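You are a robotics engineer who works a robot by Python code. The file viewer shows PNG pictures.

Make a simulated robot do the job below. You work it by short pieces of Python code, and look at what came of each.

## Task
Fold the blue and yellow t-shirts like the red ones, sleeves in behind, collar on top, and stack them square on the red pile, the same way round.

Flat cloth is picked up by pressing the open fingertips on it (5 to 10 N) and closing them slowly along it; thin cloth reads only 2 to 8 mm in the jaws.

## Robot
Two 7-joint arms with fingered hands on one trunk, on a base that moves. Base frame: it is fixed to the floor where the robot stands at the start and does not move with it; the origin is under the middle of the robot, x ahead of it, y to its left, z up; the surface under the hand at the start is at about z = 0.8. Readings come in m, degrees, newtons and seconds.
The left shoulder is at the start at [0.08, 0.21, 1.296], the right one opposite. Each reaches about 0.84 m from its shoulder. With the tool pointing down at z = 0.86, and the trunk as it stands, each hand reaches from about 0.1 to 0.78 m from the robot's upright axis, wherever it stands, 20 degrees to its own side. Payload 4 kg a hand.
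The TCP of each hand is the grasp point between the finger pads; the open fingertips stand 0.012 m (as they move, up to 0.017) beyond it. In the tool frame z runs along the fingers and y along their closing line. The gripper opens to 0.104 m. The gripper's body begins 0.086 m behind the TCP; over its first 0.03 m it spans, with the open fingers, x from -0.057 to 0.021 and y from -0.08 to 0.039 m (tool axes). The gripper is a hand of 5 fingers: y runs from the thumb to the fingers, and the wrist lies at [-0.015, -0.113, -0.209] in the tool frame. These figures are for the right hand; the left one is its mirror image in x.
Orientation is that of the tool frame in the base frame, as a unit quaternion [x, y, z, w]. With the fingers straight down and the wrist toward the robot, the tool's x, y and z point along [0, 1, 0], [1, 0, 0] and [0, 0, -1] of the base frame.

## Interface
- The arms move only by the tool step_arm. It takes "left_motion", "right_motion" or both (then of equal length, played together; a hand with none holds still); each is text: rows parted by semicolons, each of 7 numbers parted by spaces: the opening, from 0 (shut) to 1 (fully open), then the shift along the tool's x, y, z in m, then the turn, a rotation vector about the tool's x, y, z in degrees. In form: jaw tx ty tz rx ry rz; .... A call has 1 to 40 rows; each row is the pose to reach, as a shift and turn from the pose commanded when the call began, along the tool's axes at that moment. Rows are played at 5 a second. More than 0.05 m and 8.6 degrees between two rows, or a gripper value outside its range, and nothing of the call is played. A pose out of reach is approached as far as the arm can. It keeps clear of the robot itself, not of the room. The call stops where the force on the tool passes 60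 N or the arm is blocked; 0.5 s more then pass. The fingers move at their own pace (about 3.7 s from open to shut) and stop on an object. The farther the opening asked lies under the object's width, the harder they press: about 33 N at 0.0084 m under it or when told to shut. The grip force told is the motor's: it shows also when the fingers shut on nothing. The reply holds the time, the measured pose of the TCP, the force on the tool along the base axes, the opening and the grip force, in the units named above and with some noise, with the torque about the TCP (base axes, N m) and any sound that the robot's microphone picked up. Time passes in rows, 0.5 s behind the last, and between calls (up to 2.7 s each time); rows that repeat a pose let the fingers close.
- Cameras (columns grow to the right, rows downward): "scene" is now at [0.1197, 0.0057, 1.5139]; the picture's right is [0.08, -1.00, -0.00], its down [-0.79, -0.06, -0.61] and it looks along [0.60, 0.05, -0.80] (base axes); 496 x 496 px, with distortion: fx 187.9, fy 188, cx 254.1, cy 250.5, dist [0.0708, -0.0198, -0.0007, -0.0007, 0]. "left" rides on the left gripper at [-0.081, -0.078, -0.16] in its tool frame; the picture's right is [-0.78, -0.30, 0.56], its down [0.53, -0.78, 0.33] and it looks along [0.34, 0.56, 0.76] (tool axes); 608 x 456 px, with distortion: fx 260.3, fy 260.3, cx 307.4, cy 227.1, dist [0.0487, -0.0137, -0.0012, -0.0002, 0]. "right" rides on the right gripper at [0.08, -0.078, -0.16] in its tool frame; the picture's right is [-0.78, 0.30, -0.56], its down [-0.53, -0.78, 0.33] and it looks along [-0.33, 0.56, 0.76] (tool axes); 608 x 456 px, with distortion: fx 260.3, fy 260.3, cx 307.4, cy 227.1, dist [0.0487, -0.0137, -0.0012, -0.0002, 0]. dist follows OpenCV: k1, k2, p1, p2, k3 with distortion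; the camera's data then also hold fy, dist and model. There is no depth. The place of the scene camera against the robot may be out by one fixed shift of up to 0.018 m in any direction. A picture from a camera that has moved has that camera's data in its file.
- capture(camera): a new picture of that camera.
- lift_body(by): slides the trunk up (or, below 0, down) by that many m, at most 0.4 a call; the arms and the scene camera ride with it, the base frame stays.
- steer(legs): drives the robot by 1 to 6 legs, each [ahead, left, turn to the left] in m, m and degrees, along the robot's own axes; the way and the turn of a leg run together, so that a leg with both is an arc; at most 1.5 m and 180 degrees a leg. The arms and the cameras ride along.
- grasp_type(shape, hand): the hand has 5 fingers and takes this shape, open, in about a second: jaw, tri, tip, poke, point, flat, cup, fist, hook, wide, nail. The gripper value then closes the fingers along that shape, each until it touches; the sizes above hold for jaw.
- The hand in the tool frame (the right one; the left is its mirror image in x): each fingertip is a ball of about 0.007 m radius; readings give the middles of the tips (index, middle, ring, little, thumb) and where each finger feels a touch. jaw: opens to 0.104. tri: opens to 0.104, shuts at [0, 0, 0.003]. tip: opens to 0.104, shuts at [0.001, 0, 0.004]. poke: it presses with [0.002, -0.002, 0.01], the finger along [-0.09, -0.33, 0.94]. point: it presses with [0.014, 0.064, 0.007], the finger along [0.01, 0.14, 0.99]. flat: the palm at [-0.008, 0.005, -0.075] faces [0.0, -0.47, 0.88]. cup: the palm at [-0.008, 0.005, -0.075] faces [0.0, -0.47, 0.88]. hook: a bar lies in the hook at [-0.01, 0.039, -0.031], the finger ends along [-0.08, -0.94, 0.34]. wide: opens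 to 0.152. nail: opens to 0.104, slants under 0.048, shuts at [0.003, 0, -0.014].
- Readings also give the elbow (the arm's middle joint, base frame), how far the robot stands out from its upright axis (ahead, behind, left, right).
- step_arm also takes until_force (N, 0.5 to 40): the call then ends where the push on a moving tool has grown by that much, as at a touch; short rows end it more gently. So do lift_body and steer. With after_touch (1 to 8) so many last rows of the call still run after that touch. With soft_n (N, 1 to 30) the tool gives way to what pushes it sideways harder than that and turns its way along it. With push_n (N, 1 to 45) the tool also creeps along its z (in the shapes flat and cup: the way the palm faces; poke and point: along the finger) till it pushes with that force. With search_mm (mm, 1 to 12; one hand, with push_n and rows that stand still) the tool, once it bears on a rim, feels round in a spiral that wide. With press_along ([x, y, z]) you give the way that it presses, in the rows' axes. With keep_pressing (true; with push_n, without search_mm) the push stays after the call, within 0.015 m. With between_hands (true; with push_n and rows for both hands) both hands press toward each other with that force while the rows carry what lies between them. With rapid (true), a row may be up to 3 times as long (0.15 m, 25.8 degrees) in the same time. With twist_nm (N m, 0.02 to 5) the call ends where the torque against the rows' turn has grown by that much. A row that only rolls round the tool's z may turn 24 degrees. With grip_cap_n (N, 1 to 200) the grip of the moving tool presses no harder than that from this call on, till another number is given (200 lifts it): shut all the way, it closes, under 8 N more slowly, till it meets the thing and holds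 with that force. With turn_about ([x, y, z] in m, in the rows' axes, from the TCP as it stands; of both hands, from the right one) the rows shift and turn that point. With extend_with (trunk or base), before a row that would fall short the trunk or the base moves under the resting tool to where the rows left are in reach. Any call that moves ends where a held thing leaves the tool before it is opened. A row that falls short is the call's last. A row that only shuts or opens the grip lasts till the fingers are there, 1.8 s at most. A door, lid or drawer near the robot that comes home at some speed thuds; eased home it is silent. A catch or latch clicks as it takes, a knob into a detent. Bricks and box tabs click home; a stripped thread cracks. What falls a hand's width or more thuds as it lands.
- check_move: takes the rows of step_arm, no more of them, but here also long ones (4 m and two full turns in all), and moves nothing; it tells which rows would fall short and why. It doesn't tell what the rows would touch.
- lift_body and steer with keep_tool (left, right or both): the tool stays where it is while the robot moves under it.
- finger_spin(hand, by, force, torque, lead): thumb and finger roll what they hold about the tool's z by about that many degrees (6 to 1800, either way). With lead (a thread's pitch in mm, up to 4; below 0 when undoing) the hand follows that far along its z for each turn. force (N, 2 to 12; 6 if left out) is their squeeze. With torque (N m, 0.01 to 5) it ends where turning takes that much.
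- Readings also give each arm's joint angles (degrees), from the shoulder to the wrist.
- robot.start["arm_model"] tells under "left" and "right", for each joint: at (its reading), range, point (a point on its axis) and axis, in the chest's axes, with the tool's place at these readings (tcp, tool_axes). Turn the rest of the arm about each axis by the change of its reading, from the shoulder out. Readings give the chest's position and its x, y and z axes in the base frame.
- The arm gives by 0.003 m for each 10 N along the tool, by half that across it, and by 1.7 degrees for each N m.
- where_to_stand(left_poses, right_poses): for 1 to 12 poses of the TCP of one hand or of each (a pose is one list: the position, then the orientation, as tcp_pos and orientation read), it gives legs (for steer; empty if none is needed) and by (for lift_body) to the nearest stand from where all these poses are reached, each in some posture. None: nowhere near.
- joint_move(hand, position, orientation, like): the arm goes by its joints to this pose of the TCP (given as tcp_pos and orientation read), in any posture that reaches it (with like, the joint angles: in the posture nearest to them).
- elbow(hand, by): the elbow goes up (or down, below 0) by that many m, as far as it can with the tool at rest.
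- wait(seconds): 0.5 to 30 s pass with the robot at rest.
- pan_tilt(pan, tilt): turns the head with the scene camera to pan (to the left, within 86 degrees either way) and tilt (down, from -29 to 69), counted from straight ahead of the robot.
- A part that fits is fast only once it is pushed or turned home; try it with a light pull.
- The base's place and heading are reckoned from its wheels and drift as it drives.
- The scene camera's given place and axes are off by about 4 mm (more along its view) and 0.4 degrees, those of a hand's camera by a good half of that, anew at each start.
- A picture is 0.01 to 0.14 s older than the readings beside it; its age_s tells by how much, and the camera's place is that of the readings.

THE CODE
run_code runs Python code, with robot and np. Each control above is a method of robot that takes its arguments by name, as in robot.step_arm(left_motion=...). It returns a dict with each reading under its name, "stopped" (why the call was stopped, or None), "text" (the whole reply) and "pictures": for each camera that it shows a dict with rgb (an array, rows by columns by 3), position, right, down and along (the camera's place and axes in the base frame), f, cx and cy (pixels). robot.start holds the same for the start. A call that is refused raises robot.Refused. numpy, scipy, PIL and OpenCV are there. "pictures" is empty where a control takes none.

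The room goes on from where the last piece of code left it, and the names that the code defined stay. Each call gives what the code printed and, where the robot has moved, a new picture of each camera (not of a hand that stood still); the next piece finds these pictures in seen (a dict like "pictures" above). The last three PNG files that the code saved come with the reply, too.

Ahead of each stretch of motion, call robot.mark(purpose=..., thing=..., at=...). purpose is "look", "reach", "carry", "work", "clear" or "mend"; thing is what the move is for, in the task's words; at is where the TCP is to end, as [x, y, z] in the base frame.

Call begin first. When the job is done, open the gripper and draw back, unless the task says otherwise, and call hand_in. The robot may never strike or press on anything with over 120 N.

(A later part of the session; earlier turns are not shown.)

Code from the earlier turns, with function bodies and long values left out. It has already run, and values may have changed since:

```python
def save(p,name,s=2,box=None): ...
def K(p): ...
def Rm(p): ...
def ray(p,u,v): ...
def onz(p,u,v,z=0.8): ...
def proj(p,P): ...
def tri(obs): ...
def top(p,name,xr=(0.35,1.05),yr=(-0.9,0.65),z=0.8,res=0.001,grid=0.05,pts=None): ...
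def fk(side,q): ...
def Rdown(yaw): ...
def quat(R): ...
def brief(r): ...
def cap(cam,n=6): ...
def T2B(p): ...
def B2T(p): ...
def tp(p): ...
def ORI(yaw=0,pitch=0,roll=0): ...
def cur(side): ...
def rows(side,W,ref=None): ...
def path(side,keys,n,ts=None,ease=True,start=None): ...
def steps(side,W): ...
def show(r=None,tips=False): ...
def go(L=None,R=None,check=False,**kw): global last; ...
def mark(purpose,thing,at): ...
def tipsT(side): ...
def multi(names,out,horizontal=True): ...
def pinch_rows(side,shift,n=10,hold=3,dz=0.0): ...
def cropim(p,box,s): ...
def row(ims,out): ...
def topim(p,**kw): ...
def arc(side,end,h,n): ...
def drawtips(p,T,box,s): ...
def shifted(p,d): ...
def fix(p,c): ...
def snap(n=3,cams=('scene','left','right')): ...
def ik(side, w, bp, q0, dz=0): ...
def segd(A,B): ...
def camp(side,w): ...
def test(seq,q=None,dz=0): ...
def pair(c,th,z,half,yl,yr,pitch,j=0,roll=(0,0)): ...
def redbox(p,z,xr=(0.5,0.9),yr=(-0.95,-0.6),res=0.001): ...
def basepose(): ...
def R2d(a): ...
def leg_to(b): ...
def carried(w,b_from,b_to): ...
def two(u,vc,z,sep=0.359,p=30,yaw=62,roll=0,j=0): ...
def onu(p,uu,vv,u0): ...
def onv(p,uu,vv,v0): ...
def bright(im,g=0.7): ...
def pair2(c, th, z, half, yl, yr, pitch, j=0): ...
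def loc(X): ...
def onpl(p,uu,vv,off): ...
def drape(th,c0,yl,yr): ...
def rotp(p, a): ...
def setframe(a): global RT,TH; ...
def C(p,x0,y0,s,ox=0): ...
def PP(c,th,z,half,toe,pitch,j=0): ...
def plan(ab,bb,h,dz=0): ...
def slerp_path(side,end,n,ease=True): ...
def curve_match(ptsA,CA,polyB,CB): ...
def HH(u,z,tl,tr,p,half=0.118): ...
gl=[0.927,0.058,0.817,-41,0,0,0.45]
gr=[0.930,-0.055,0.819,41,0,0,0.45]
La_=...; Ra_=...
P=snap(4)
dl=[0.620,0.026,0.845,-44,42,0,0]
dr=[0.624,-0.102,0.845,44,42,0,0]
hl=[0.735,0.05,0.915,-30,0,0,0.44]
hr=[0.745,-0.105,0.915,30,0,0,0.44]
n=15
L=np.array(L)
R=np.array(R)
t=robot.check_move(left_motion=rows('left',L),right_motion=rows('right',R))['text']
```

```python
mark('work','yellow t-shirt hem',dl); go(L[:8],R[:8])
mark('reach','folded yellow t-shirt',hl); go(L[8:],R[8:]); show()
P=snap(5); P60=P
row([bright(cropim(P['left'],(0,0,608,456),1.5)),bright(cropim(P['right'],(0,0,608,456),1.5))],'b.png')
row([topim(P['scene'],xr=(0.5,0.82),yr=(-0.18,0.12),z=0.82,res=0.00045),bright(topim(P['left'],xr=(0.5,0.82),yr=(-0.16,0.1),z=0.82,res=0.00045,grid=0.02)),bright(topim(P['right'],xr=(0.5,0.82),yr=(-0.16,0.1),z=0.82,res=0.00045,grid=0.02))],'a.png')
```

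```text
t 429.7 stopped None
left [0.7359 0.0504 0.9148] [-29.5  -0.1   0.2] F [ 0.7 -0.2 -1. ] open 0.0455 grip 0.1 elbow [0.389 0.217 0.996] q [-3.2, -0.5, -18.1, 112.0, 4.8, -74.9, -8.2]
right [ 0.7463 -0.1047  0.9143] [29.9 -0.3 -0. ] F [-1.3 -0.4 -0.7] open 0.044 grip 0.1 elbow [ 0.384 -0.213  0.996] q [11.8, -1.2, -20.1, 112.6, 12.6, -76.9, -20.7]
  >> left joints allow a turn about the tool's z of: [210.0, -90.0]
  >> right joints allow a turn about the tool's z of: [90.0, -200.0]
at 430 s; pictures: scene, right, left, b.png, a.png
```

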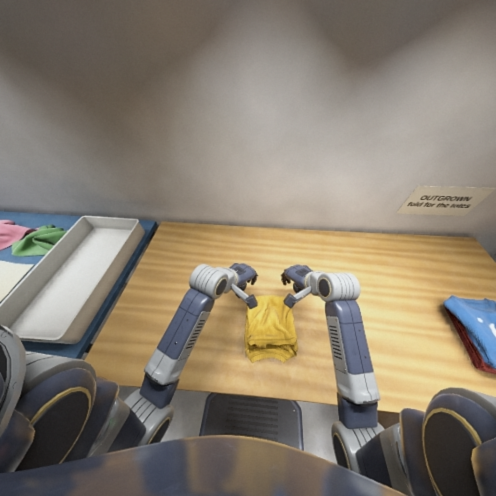

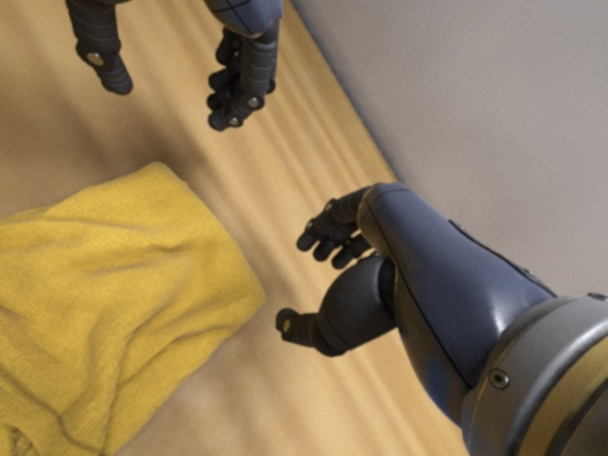

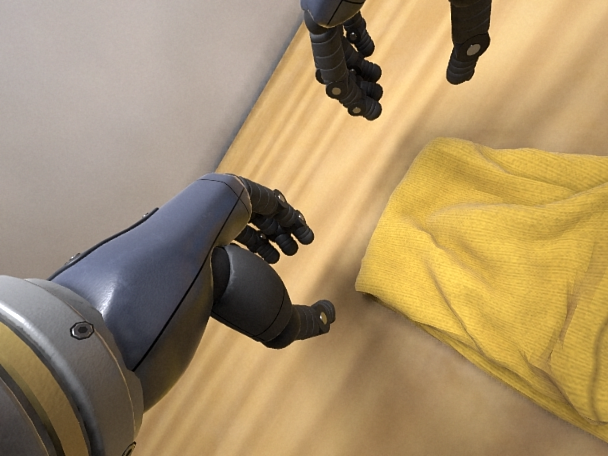

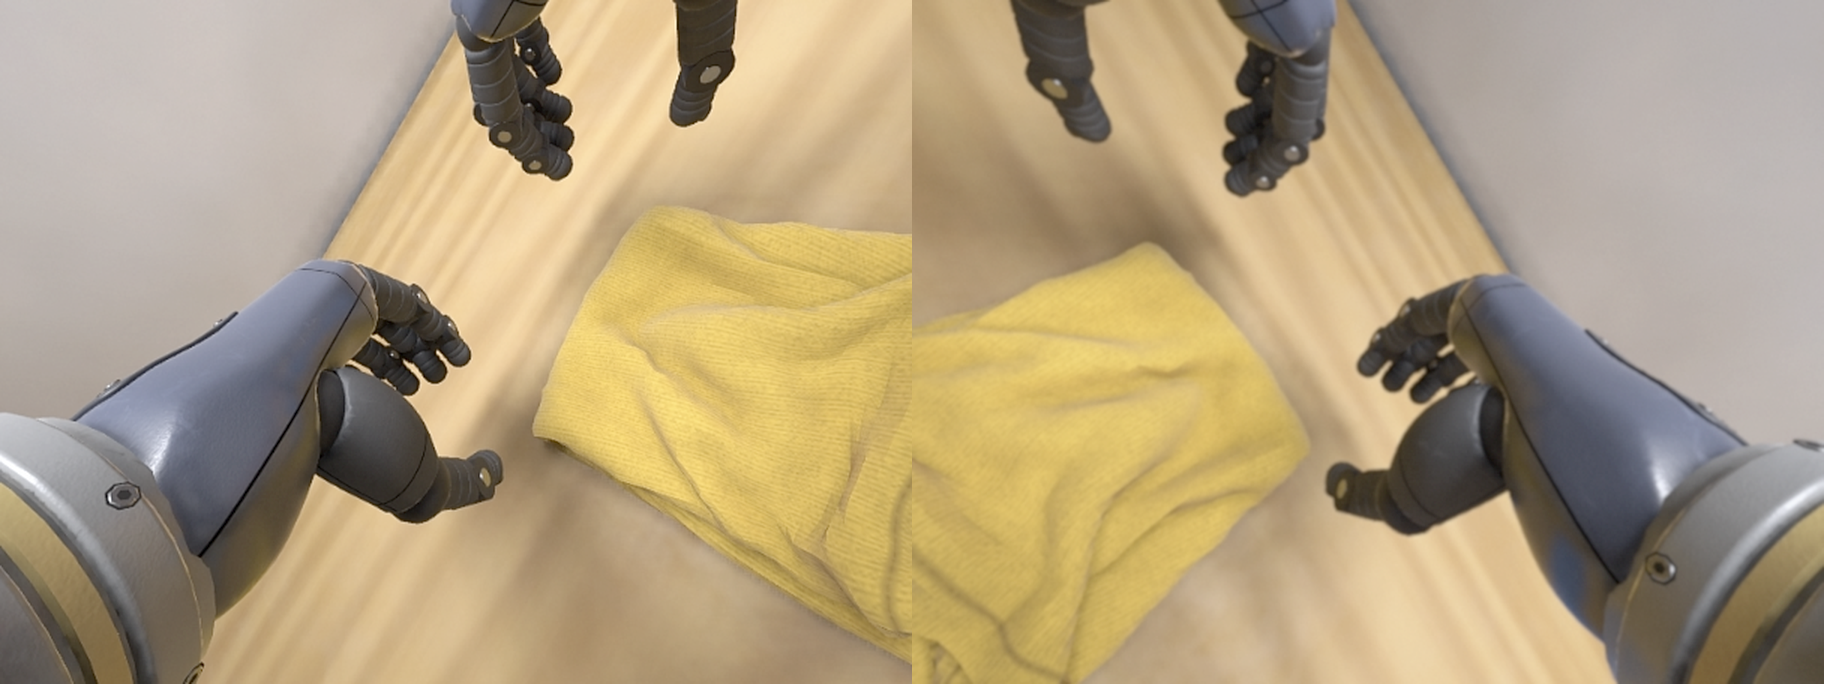

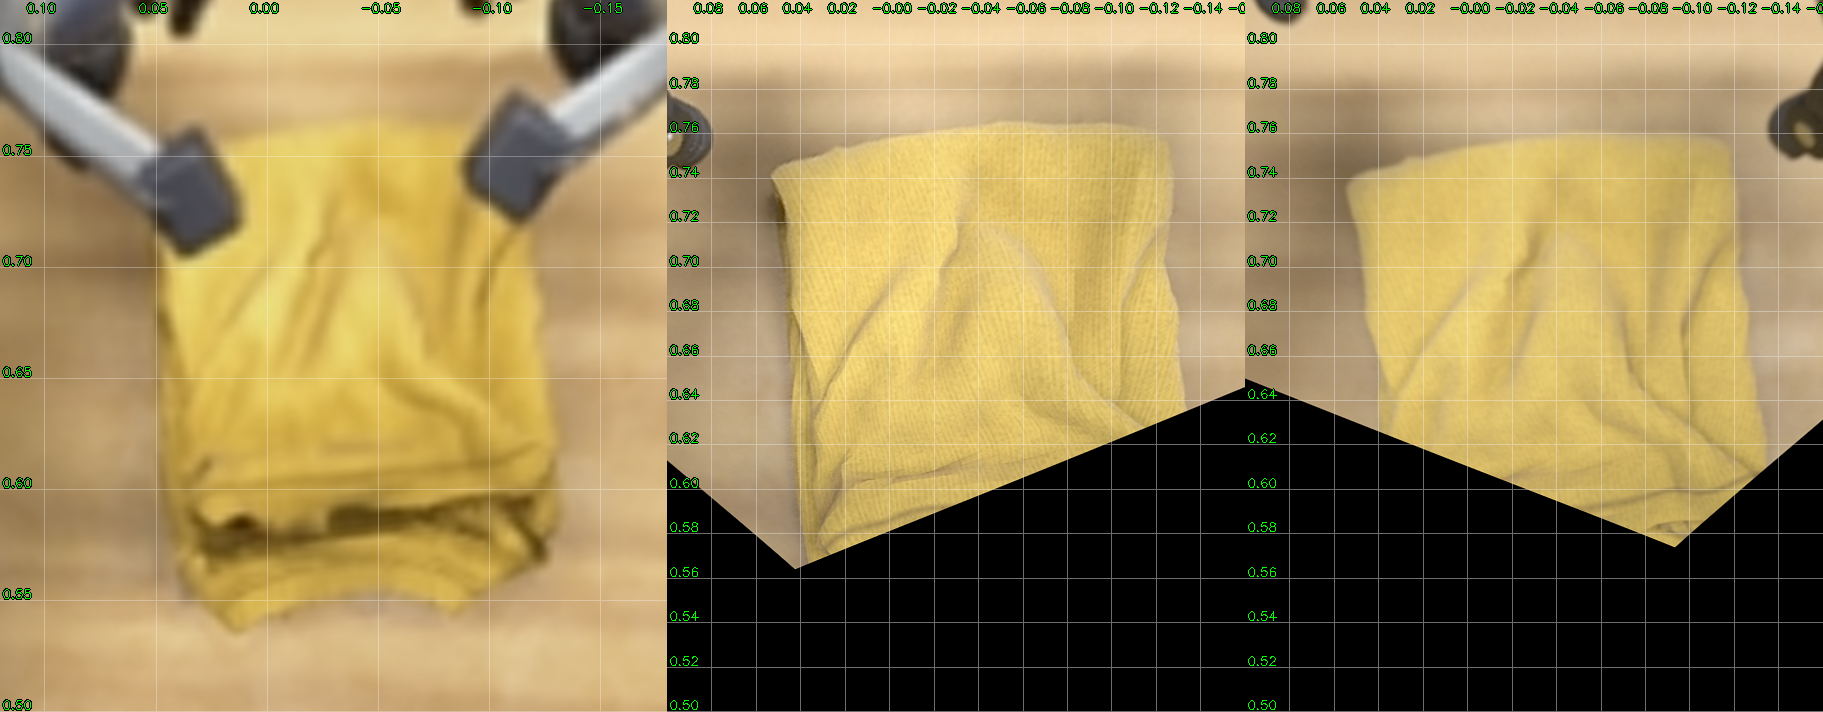

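```python
gl=[0.740,0.026,0.822,-19,-4,-10,0.46]; gr=[0.749,-0.095,0.822,25,-4,10,0.46]
L=path('left',[[0.74,0.029,0.862,-21,-3,-8,0.46],gl],7); R=path('right',[[0.749,-0.097,0.862,26,-3,8,0.46],gr],7)
print(np.array([np.linalg.norm(camp('left',a)-camp('right',b)) for a,b in zip(L,R)]).round(3))
t=robot.check_move(left_motion=rows('left',L),right_motion=rows('right',R))['text']; print(t[:700])
if t.startswith('every row'):
    mark('reach','folded yellow t-shirt',gl); go(L,R); show()
    P=snap(2); P61=P
    row([bright(cropim(P['left'],(200,60,608,456),2)),bright(cropim(P['right'],(0,60,408,456),2))],'b.png')
```

```text
[0.088 0.083 0.079 0.077 0.076 0.075 0.075]
every row is in reach
left fingertips at the last pose, as now bent (base frame): [[0.761, 0.079, 0.817], [0.765, 0.096, 0.814], [0.769, 0.112, 0.815], [0.776, 0.127, 0.824], [0.703, 0.1, 0.821]]
right fingertips at the last pose, as now bent (base frame): [[0.776, -0.006, 0.817], [0.785, -0.021, 0.814], [0.794, -0.036, 0.815], [0.805, -0.049, 0.824], [0.727, -0.042, 0.821]]
t 431.6 stopped None
left [0.7398 0.0256 0.8223] [-19.1  -4.1 -10.4] F [1.4 0.7 0.5] open 0.0477 grip 0.0 elbow [0.384 0.217 0.996] q [-3.6, -1.3, -18.1, 94.5, 7.6, -59.8, 4.2]
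right [ 0.7489 -0.0953  0.822 ] [25.3 -3.9 10.3] F [-0.2  0.7  0.4] open 0.0459 grip 0.1 elbow [ 0.382 -0.211  0.997] q [13.2, -1.6, -18.0, 94.7, 20.4, -65.2, -20.6]
  >> left joints allow a turn about the tool's z of: [180.0, -180.0]
  >> right joints allow a turn about the tool's z of: [120.0, -170.0]
at 432 s; pictures: scene, right, left, b.png
```

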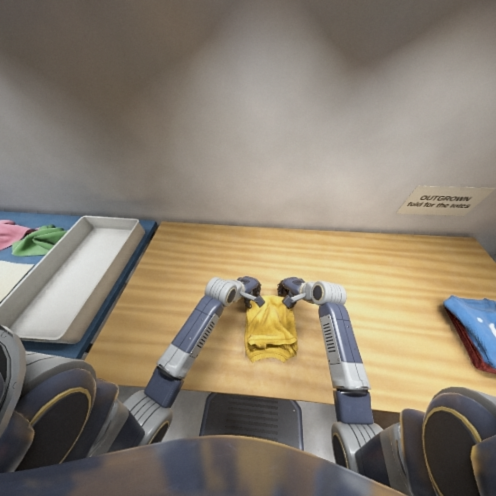

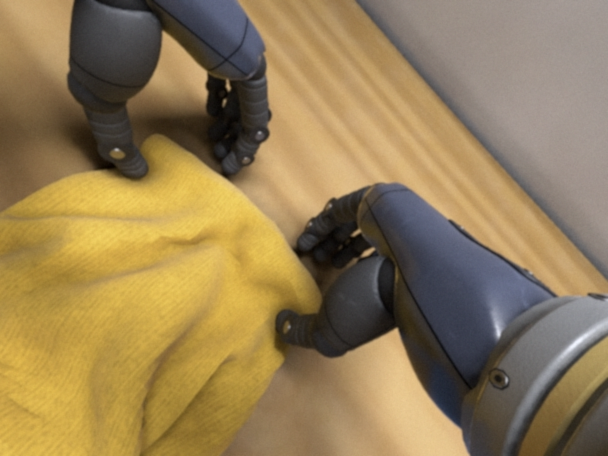

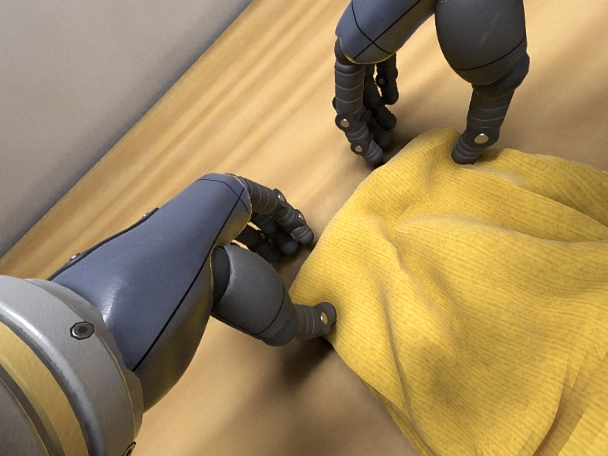

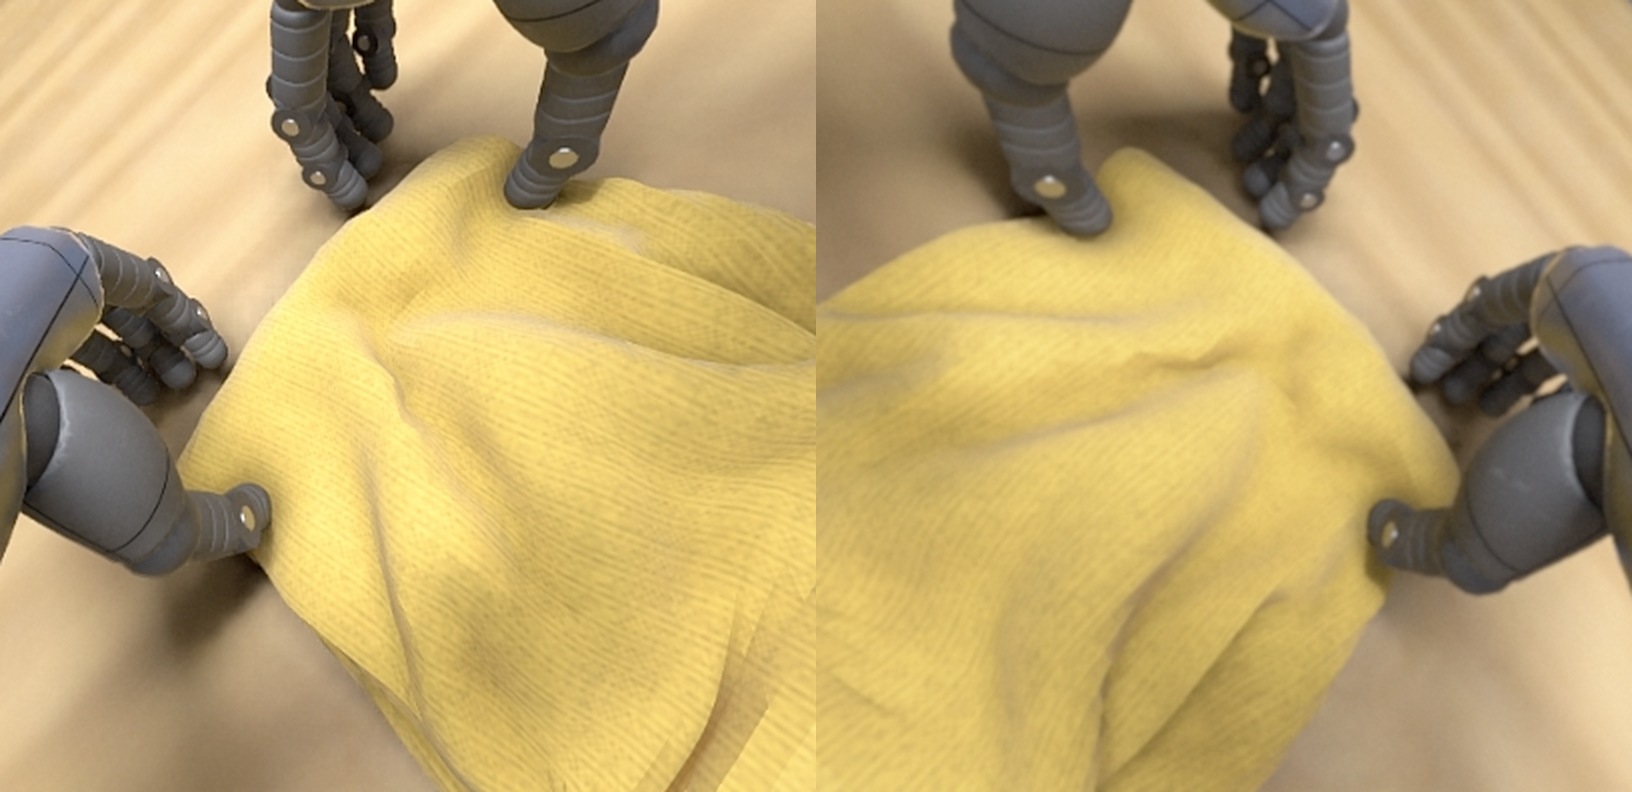

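```python
L=np.array([cur('left')]*5+pinch_rows('left',(-0.015,0.0),n=10,hold=3)); R=np.array([cur('right')]*5+pinch_rows('right',(-0.015,-0.001),n=10,hold=3))
go(L,R,push_n=7,grip_cap_n=16); show()
cl=cur('left'); cr=cur('right')
el=cl.copy(); er=cr.copy(); el[0]-=0.012; er[0]-=0.012; el[2]=er[2]=0.878; el[4]=er[4]=3
L=path('left',[el],6); R=path('right',[er],6)
mark('carry','folded yellow t-shirt',el); go(L,R); show()
P=snap(2); P62=P
row([bright(cropim(P['left'],(200,60,608,456),2)),bright(cropim(P['right'],(0,60,408,456),2))],'b.png')
```

```text
t 439.1 stopped None
left [0.7251 0.0237 0.8147] [-19.1  -3.6 -10.4] F [3.9 0.5 7.5] open 0.0133 grip 16.1 elbow [0.368 0.219 0.998] q [-3.9, -4.3, -18.3, 95.4, 6.6, -57.2, 4.4]
right [ 0.7345 -0.0934  0.8129] [25.2 -3.1 10.1] F [ 2.9 -1.2  6.4] open 0.0133 grip 15.7 elbow [ 0.364 -0.206  0.999] q [13.2, -5.2, -17.6, 95.7, 20.1, -62.5, -22.4]
  >> left_mean force: [3.73, 0.78, 7.44]
  >> right_mean force: [3.18, -0.81, 6.27]
  >> right_touch: [-, [-0.0161, 0.0096, 0.01], -, -, -]
  >> left joints allow a turn about the tool's z of: [190.0, -120.0]
  >> right joints allow a turn about the tool's z of: [120.0, -170.0]
t 441.3 stopped None
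left [0.7114 0.0237 0.8742] [-19.2   2.5 -10. ] F [ 1.6  0.6 -2.9] open 0.0096 grip 6.8 elbow [0.339 0.221 1.004] q [-4.5, -10.1, -18.4, 109.0, 3.8, -59.3, 4.7]
right [ 0.7206 -0.0942  0.8735] [25.2  2.2 10.1] F [-1.8  0.2 -2.9] open 0.0107 grip 7.4 elbow [ 0.339 -0.2    1.004] q [13.6, -10.3, -15.8, 109.3, 21.7, -66.9, -23.5]
  >> left joints allow a turn about the tool's z of: [220.0, -90.0]
  >> right joints allow a turn about the tool's z of: [100.0, -200.0]
at 441 s; pictures: scene, right, left, b.png
```

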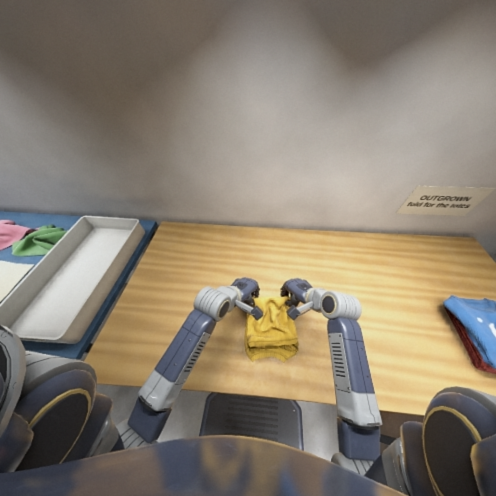

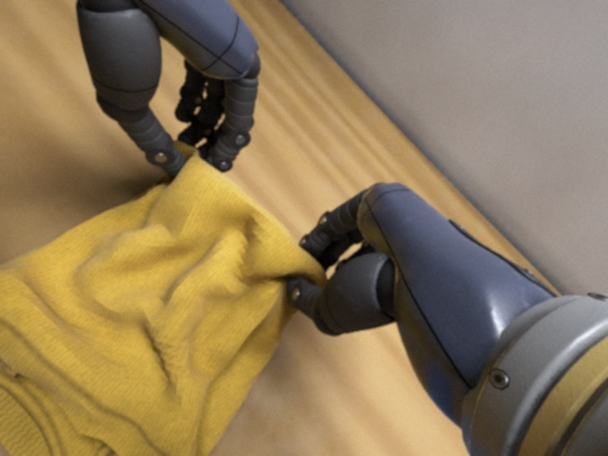

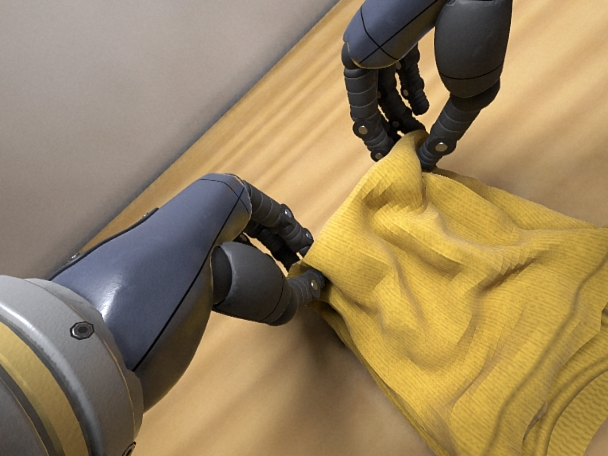

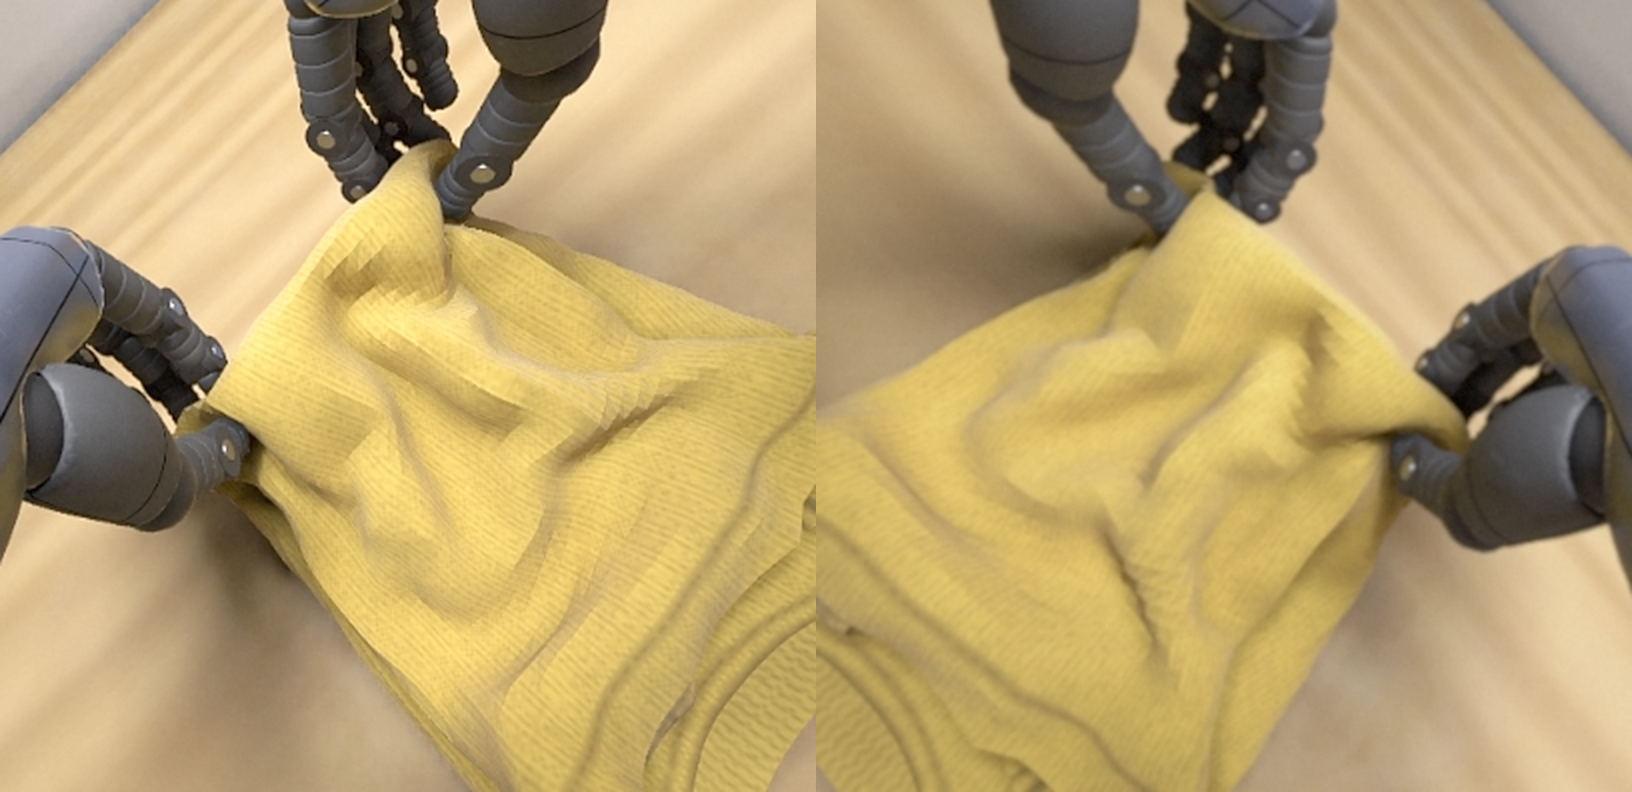

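```python
r0=robot.capture(camera='scene'); print({k:r0[k] for k in r0 if 'opening' in k or 'finger_force' in k or k=='t'})
cl=cur('left'); cr=cur('right'); print(cl.round(3),cr.round(3))
kl=[[0.685,0.024,0.95,-19,12,-10,0],[0.665,0.024,1.03,-19,22,-10,0],[0.68,0.024,1.125,-19,32,-10,0]]
kr=[[0.694,-0.095,0.95,25,12,10,0],[0.674,-0.095,1.03,25,22,10,0],[0.689,-0.095,1.125,25,32,10,0]]
L=path('left',kl,14); R=path('right',kr,14); print(steps('left',L))
print(np.array([np.linalg.norm(camp('left',a)-camp('right',b)) for a,b in zip(L,R)]).round(3))
print(robot.check_move(left_motion=rows('left',L),right_motion=rows('right',R))['text'][:500])
```

```text
{}
[  0.711   0.024   0.874 -19.168   2.538  -9.989   0.   ] [ 0.721 -0.094  0.874 25.248  2.164 10.097  0.   ]
(np.float64(0.023517935287494973), np.float64(2.870018592512512))
[0.09  0.094 0.098 0.103 0.108 0.113 0.119 0.124 0.128 0.132 0.135 0.138
 0.14  0.142]
left hand would fall short: row 12, 13, 14 (row 12: the arm would meet the robot's body; short by 0.02 m and 2.0 degrees; the last pose is in reach with the trunk moved by 0.05 m; with extend_with the robot looks for a place from which the rows are in reach)
right hand would fall short: row 11, 12, 13, 14 (row 11: the arm would meet the robot's body; short by 0.011 m and 1.0 degrees; the last pose is in reach with the trunk moved by 0.05 m; with extend_with the robot looks for a place from which
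at 441 s; pictures: scene
```

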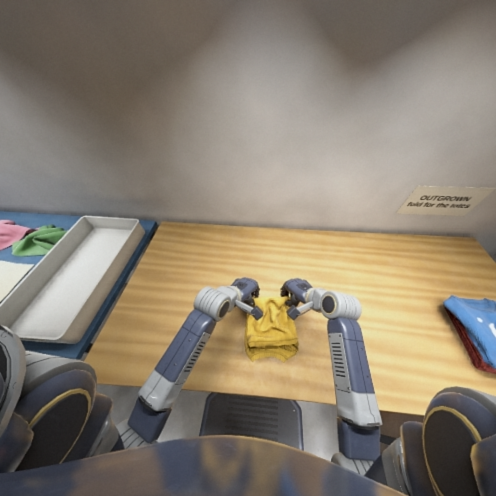

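```python
kl=[[0.705,0.024,0.95,-19,12,-10,0],[0.725,0.024,1.03,-19,22,-10,0],[0.775,0.024,1.125,-19,32,-10,0]]
kr=[[0.712,-0.096,0.95,24,12,10,0],[0.729,-0.097,1.03,23,22,10,0],[0.775,-0.098,1.125,22,32,10,0]]
L=path('left',kl,15); R=path('right',kr,15)
t=robot.check_move(left_motion=rows('left',L),right_motion=rows('right',R))['text']; print(t[:400])
if t.startswith('every row'):
    mark('carry','folded yellow t-shirt',kl[-1]); go(L,R); show()
    P=snap(2); P63=P
    row([bright(cropim(P['left'],(200,60,608,456),2),0.6),bright(cropim(P['right'],(0,60,408,456),2),0.6)],'b.png')
    bright(cropim(P['scene'],(200,190,340,330),6)).save('a.png')
```

```text
every row is in reach
left fingertips at the last pose, as now bent (base frame): [[0.777, 0.086, 1.129], [0.783, 0.102, 1.127], [0.783, 0.12, 1.124], [0.783, 0.136, 1.133], [0.763, 0.095, 1.121]]
right fingertips at the last pose, as now bent (base frame): [[0.787, -0.017, 1.129], [0.796, -0.031, 1.127], [0.799, -0.048, 1.125], [0.804, -0.065, 1.133], [0.773, -0.03, 1.12]]
t 444.8 stopped None
left [0.7741 0.0245 1.1247] [-19.1  31.9 -10.1] F [ 2.9 -1.5 -5.1] open 0.0078 grip 7.2 elbow [0.433 0.214 0.996] q [-4.1, 8.0, -17.2, 132.1, 7.5, -70.1, 6.4]
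right [ 0.7745 -0.0985  1.1248] [21.8 32.1 10.2] F [-2.6 -0.6 -2.7] open 0.0107 grip 7.1 elbow [ 0.424 -0.218  0.996] q [15.0, 6.6, -12.1, 133.5, 32.8, -75.6, -11.4]
  >> left joints allow a turn about the tool's z of: [250.0, -70.0]
  >> right joints allow a turn about the tool's z of: [80.0, -230.0]
at 446 s; pictures: scene, right, left, b.png, a.png
```

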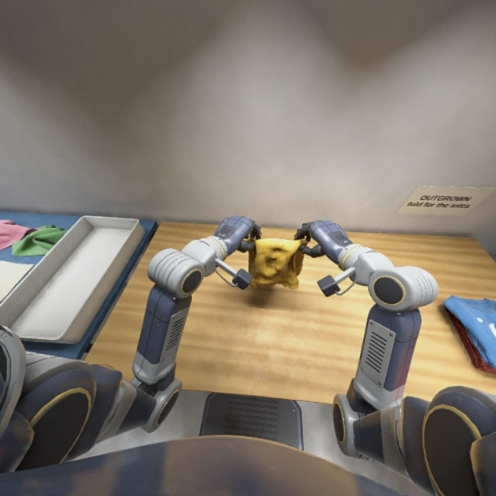

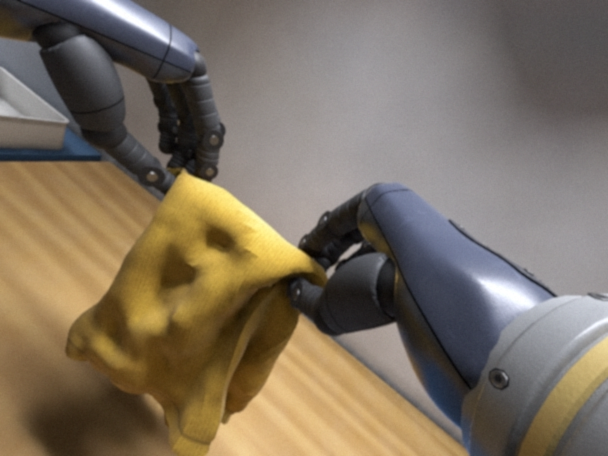

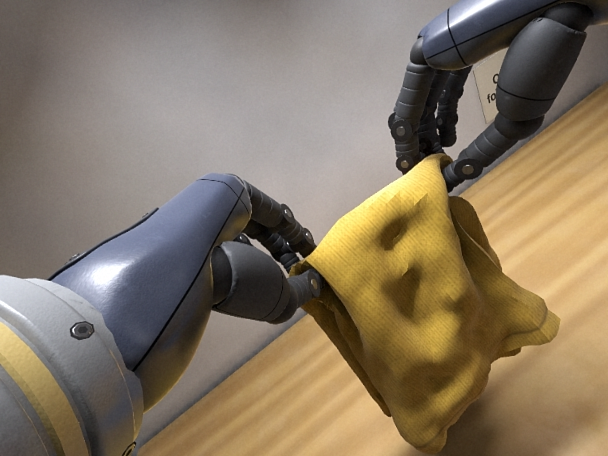

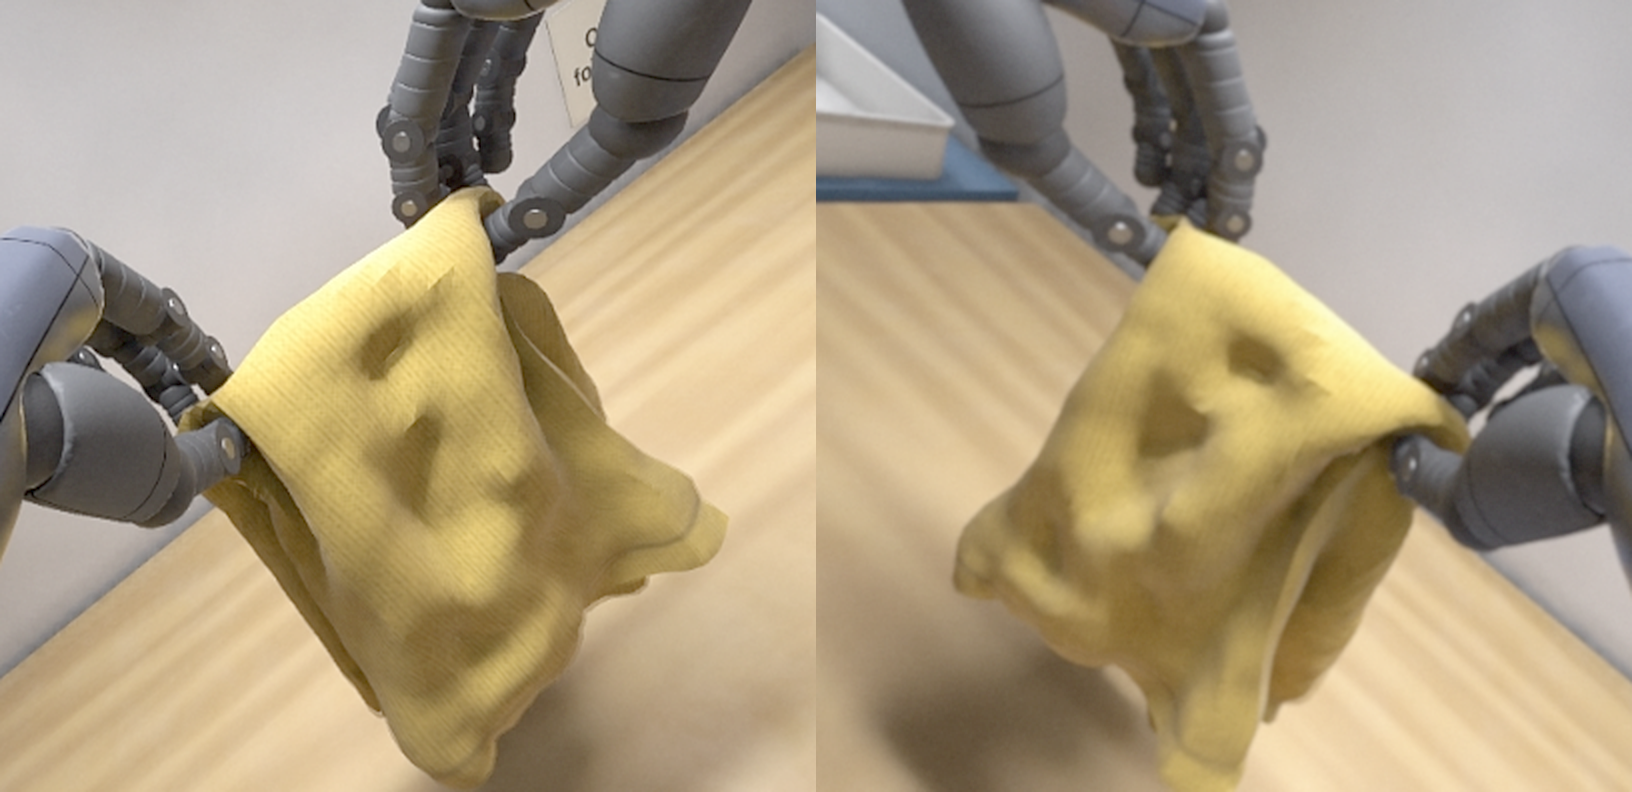

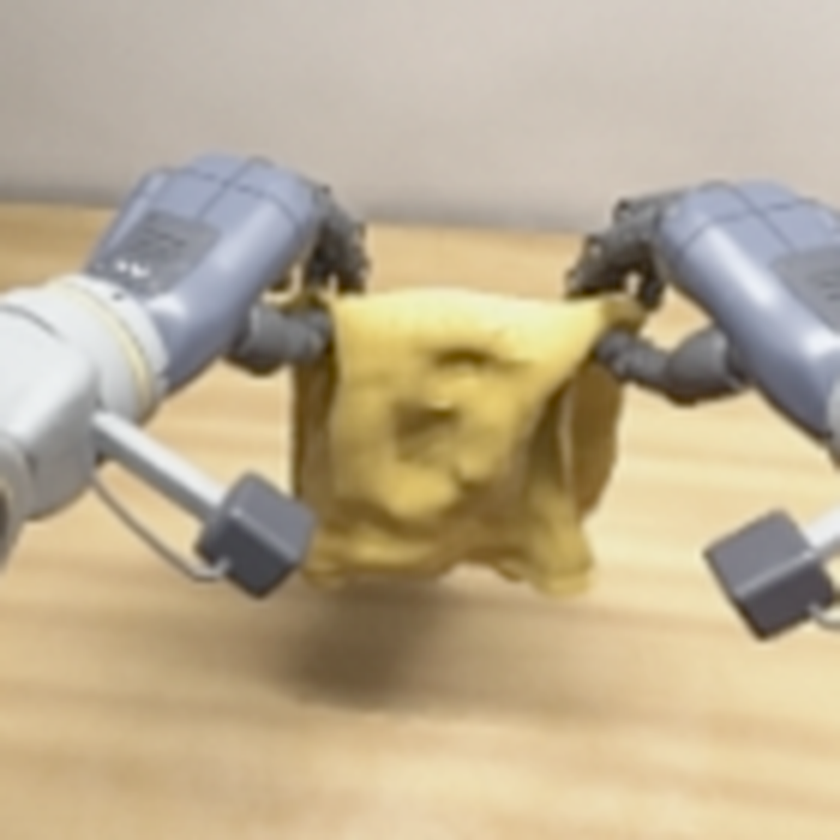

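```python
def leg_between(c,b):
    th=b[2]-c[2]; D=R2d(-c[2])@(np.array(b[:2])-np.array(c[:2])); a=np.radians(th)/2
    d=R2d(-th/2)@D/(np.sinc(a/np.pi)); return [float(d[0]),float(d[1]),float(th)]
Bm=np.array([0.32,-0.148,-19.0]); B2=np.array([0.322,-0.295,-38.0])
legs=[leg_between(basepose(),Bm),leg_between(Bm,B2)]; print(legs)
mark('carry','folded yellow t-shirt',carried(cur('left'),basepose(),B2))
last=robot.steer(legs=legs); show(); print(basepose())
P=snap(3); P64=P
bright(cropim(P['scene'],(150,150,400,400),3.6)).save('a.png')
row([bright(cropim(P['left'],(0,0,608,456),1.4),0.7),bright(cropim(P['right'],(0,0,608,456),1.4),0.7)],'b.png')
```

```text
[[0.012328709909083437, -0.1496808261024995, -19.1], [0.07223047403969442, -0.1288212401748349, -19.0]]
t 448.7 stopped None
left [ 0.6842 -0.5521  1.125 ] [-57.5  32.   -9.9] F [ 1.6 -1.6 -3.7] open 0.0078 grip 7.0 elbow [ 0.533 -0.192  0.996] q [-4.1, 8.0, -17.1, 132.1, 7.6, -70.0, 6.3]
right [ 0.6077 -0.649   1.1248] [-16.5  32.1  10.2] F [-2.7  1.7 -1. ] open 0.0074 grip 6.9 elbow [ 0.258 -0.526  0.996] q [15.1, 6.5, -12.1, 133.5, 32.8, -75.5, -11.4]
[  0.31948091  -0.2960739  -38.2       ]
at 450 s; pictures: scene, right, left, a.png, b.png
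```

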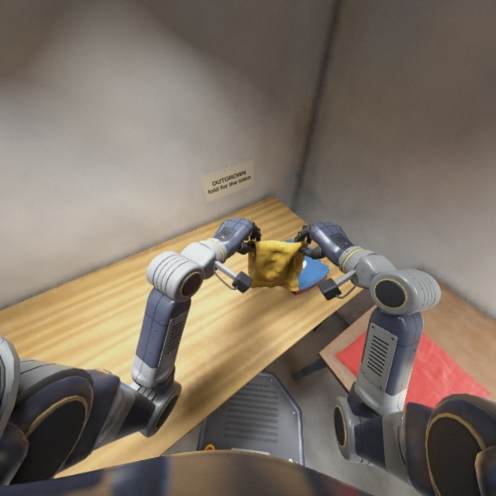

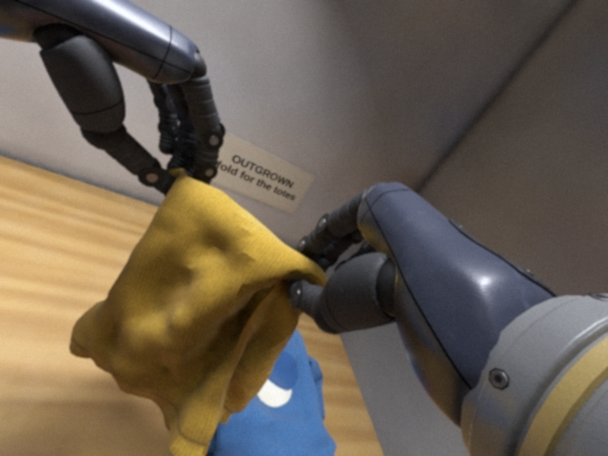

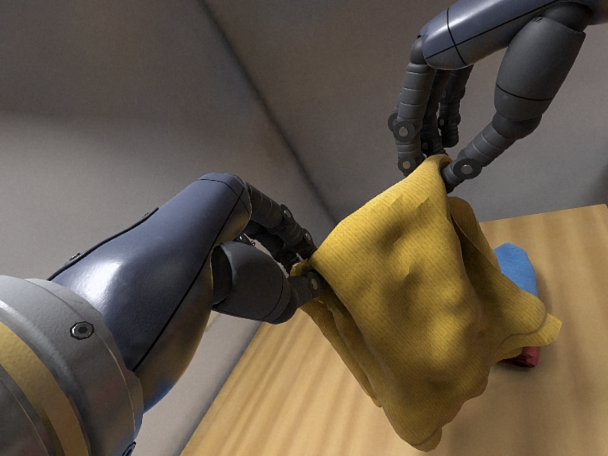

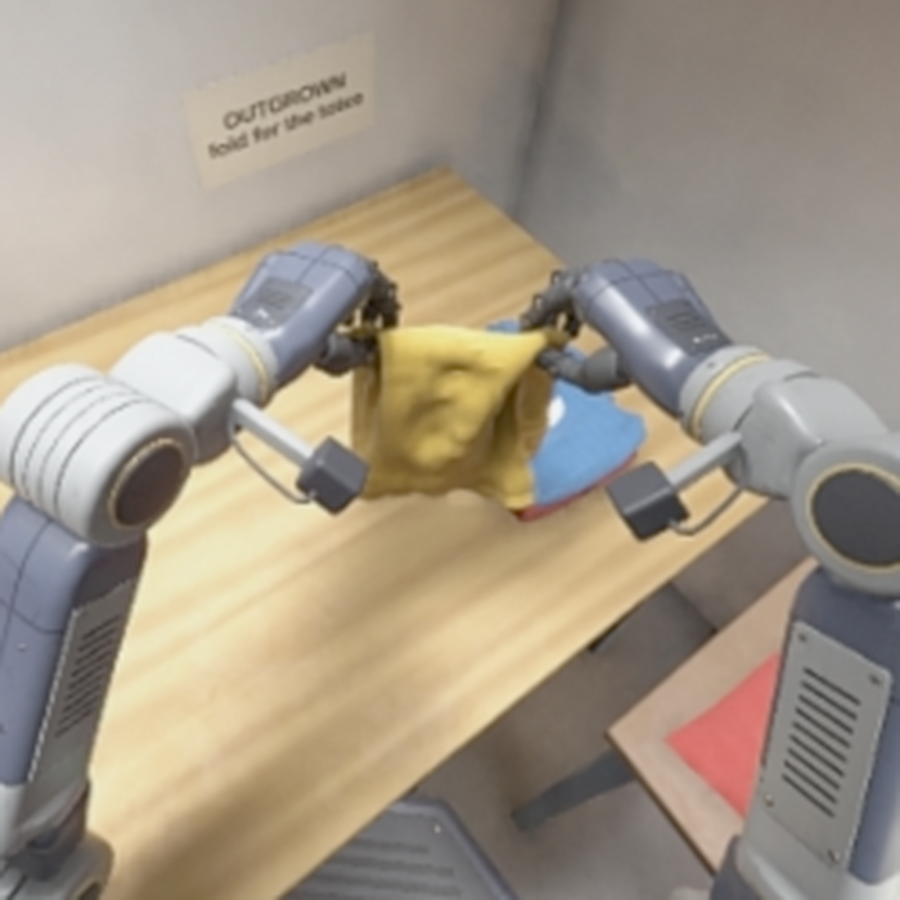

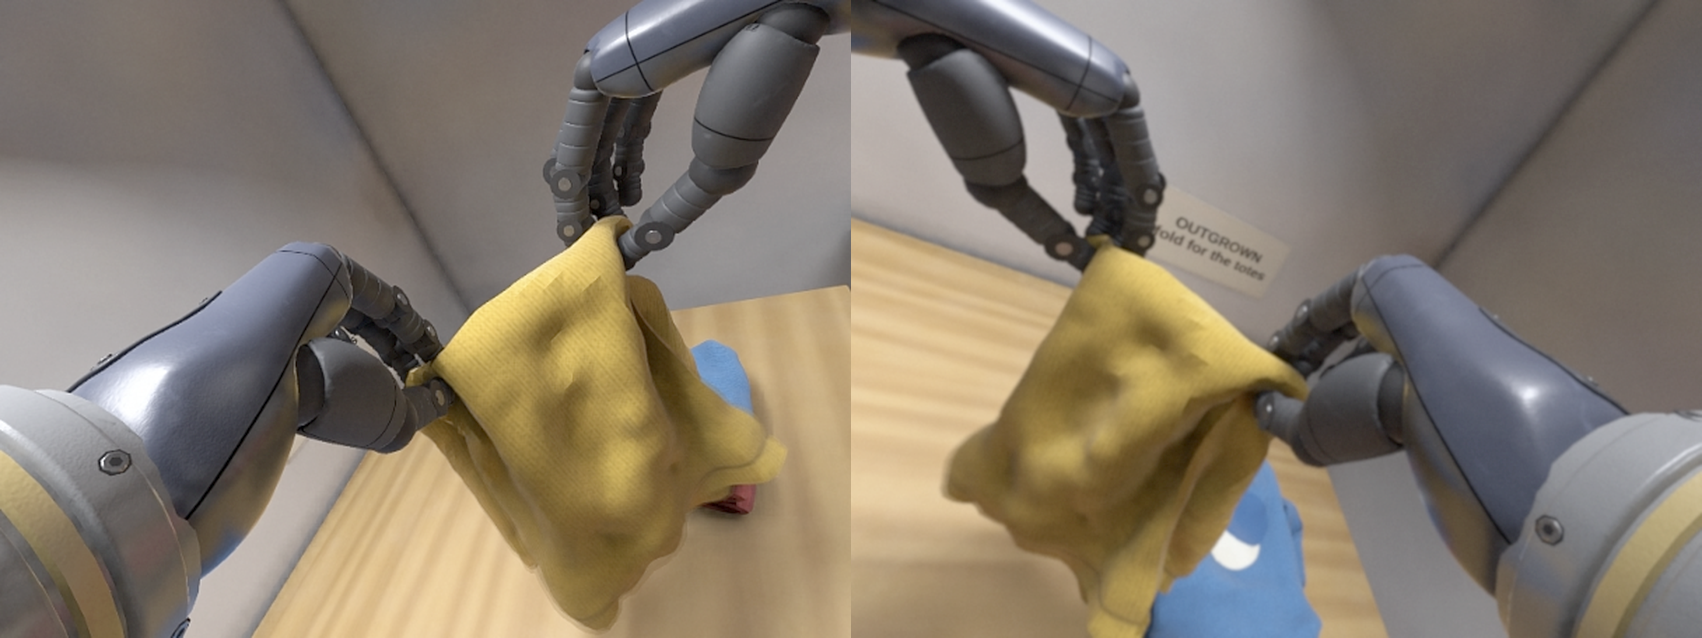

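```python
Sc=C(P['scene'],150,150,3.6); Lc=C(P['left'],0,0,1.4)
print('near-left red',tri([Sc(521,519),Lc(745,513)]))
for n,q,z in [('NL bottom',(521,519),0.803),('NR',(637,457),0.82),('blue NR',(645,430),0.85),('blue FR',(515,322),0.86)]: print(n,onz(*Sc(*q),z=z).round(3))
print('table corner',onz(*Sc(447,167),z=0.801).round(3),'edge',onz(*Sc(400,810),z=0.801).round(3),onz(*Sc(700,557),z=0.801).round(3))
topim(P['scene'],xr=(0.48,0.9),yr=(-0.98,-0.58),z=0.82,res=0.0006).save('a.png')
def DP(u,z,p,vc=-0.768,half=0.062,yl=-20,yr=20): return [u,vc+half,z,yl,p,-10,0],[u,vc-half,z,yr,p,10,0]
k0=DP(0.81,1.10,32)
L=path('left',[[0.77,-0.63,1.125,-38,32,-10,0],k0[0]],12,ts=[0.5,1]); R=path('right',[[0.73,-0.747,1.125,2,32,10,0],k0[1]],12,ts=[0.5,1])
print(np.linalg.norm(L[:,:3]-R[:,:3],axis=1).round(3),steps('left',L),steps('right',R))
print(robot.check_move(left_motion=rows('left',L),right_motion=rows('right',R))['text'][:500])
```

```text
near-left red (array([ 0.59285027, -0.68017777,  0.81524886]), [array([ 0.1, -0.5]), array([1.4, 1.6])])
NL bottom [ 0.595 -0.684  0.803]
NR [ 0.576 -0.839  0.82 ]
blue NR [ 0.588 -0.852  0.85 ]
blue FR [ 0.788 -0.83   0.86 ]
table corner [ 1.15  -1.002  0.801] edge [ 0.451 -0.419  0.801] [ 0.458 -0.816  0.801]
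[0.123 0.124 0.124 0.124 0.124 0.124 0.124 0.124 0.124 0.124 0.124 0.124] (np.float64(0.02227656327048712), np.float64(4.013931769558007)) (np.float64(0.030322796992922642), np.float64(3.8902010023963913))
every row is in reach
left fingertips at the last pose, as now bent (base frame): [[0.88, -0.638, 1.104], [0.885, -0.621, 1.101], [0.885, -0.604, 1.099], [0.885, -0.588, 1.108], [0.866, -0.629, 1.095]]
right fingertips at the last pose, as now bent (base frame): [[0.889, -0.741, 1.103], [0.897, -0.755, 1.101], [0.9, -0.774, 1.099], [0.904, -0.791, 1.107], [0.877, -0.754, 1.094]]
at 451 s; pictures: scene, a.png
```

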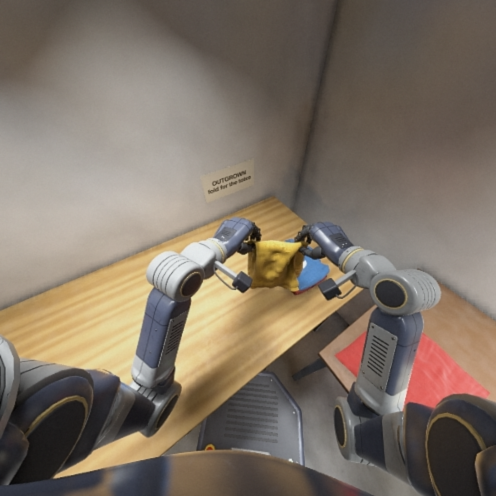

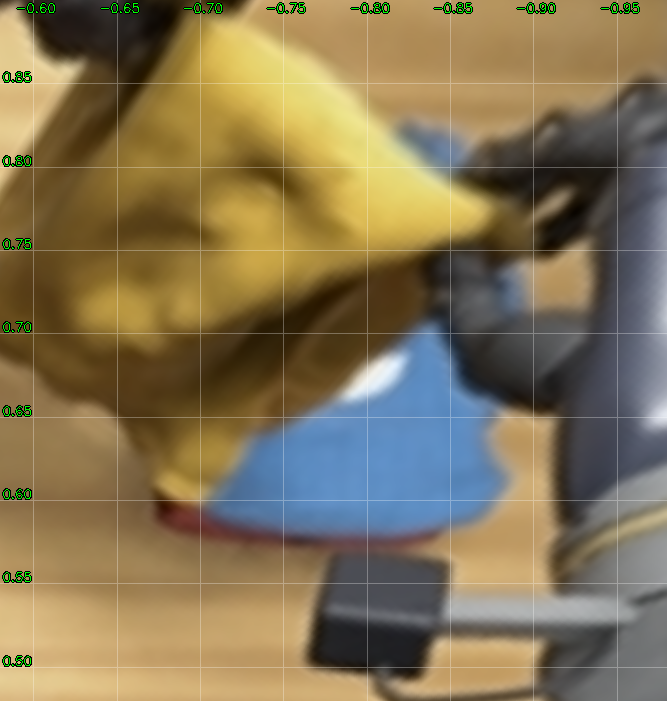

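```python
k0=DP(0.815,1.11,32)
L=path('left',[[0.77,-0.63,1.125,-38,32,-10,0],k0[0]],12,ts=[0.5,1]); R=path('right',[[0.73,-0.747,1.125,2,32,10,0],k0[1]],12,ts=[0.5,1])
t=robot.check_move(left_motion=rows('left',L),right_motion=rows('right',R))['text']; print(t[:300])
if t.startswith('every row'):
    mark('carry','folded yellow t-shirt',k0[0]); go(L,R); show()
    P=snap(3); P65=P
    row([bright(cropim(P['scene'],(220,190,360,320),5.5)),topim(P['scene'],xr=(0.48,0.9),yr=(-0.98,-0.58),z=0.83,res=0.0006)],'a.png')
    row([bright(cropim(P['left'],(200,60,608,456),2),0.7),bright(cropim(P['right'],(0,60,408,456),2),0.7)],'b.png')
```

```text
every row is in reach
left fingertips at the last pose, as now bent (base frame): [[0.885, -0.638, 1.114], [0.89, -0.62, 1.111], [0.89, -0.603, 1.109], [0.89, -0.587, 1.118], [0.871, -0.628, 1.105]]
right fingertips at the last pose, as now bent (base frame): [[0.894, -0.741, 1.113], [0.902, -0.755,
t 454.3 stopped None
left [ 0.8156 -0.7054  1.1091] [-19.9  31.8 -10.1] F [ 2.1 -2.1 -2.3] open 0.0078 grip 6.9 elbow [ 0.605 -0.337  1.056] q [-23.1, 40.6, -17.3, 81.5, -38.9, -71.4, 55.6]
right [ 0.815  -0.83    1.1086] [19.9 32.  10.3] F [-1.5 -0.9 -0.4] open 0.0041 grip 7.0 elbow [ 0.435 -0.726  1.189] q [11.2, 73.0, -6.0, 19.8, 74.2, -77.8, -73.3]
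  >> left joints allow a turn about the tool's z of: [210.0, -120.0]
  >> right joints allow a turn about the tool's z of: [150.0, 0.0]
at 455 s; pictures: scene, right, left, a.png, b.png
```

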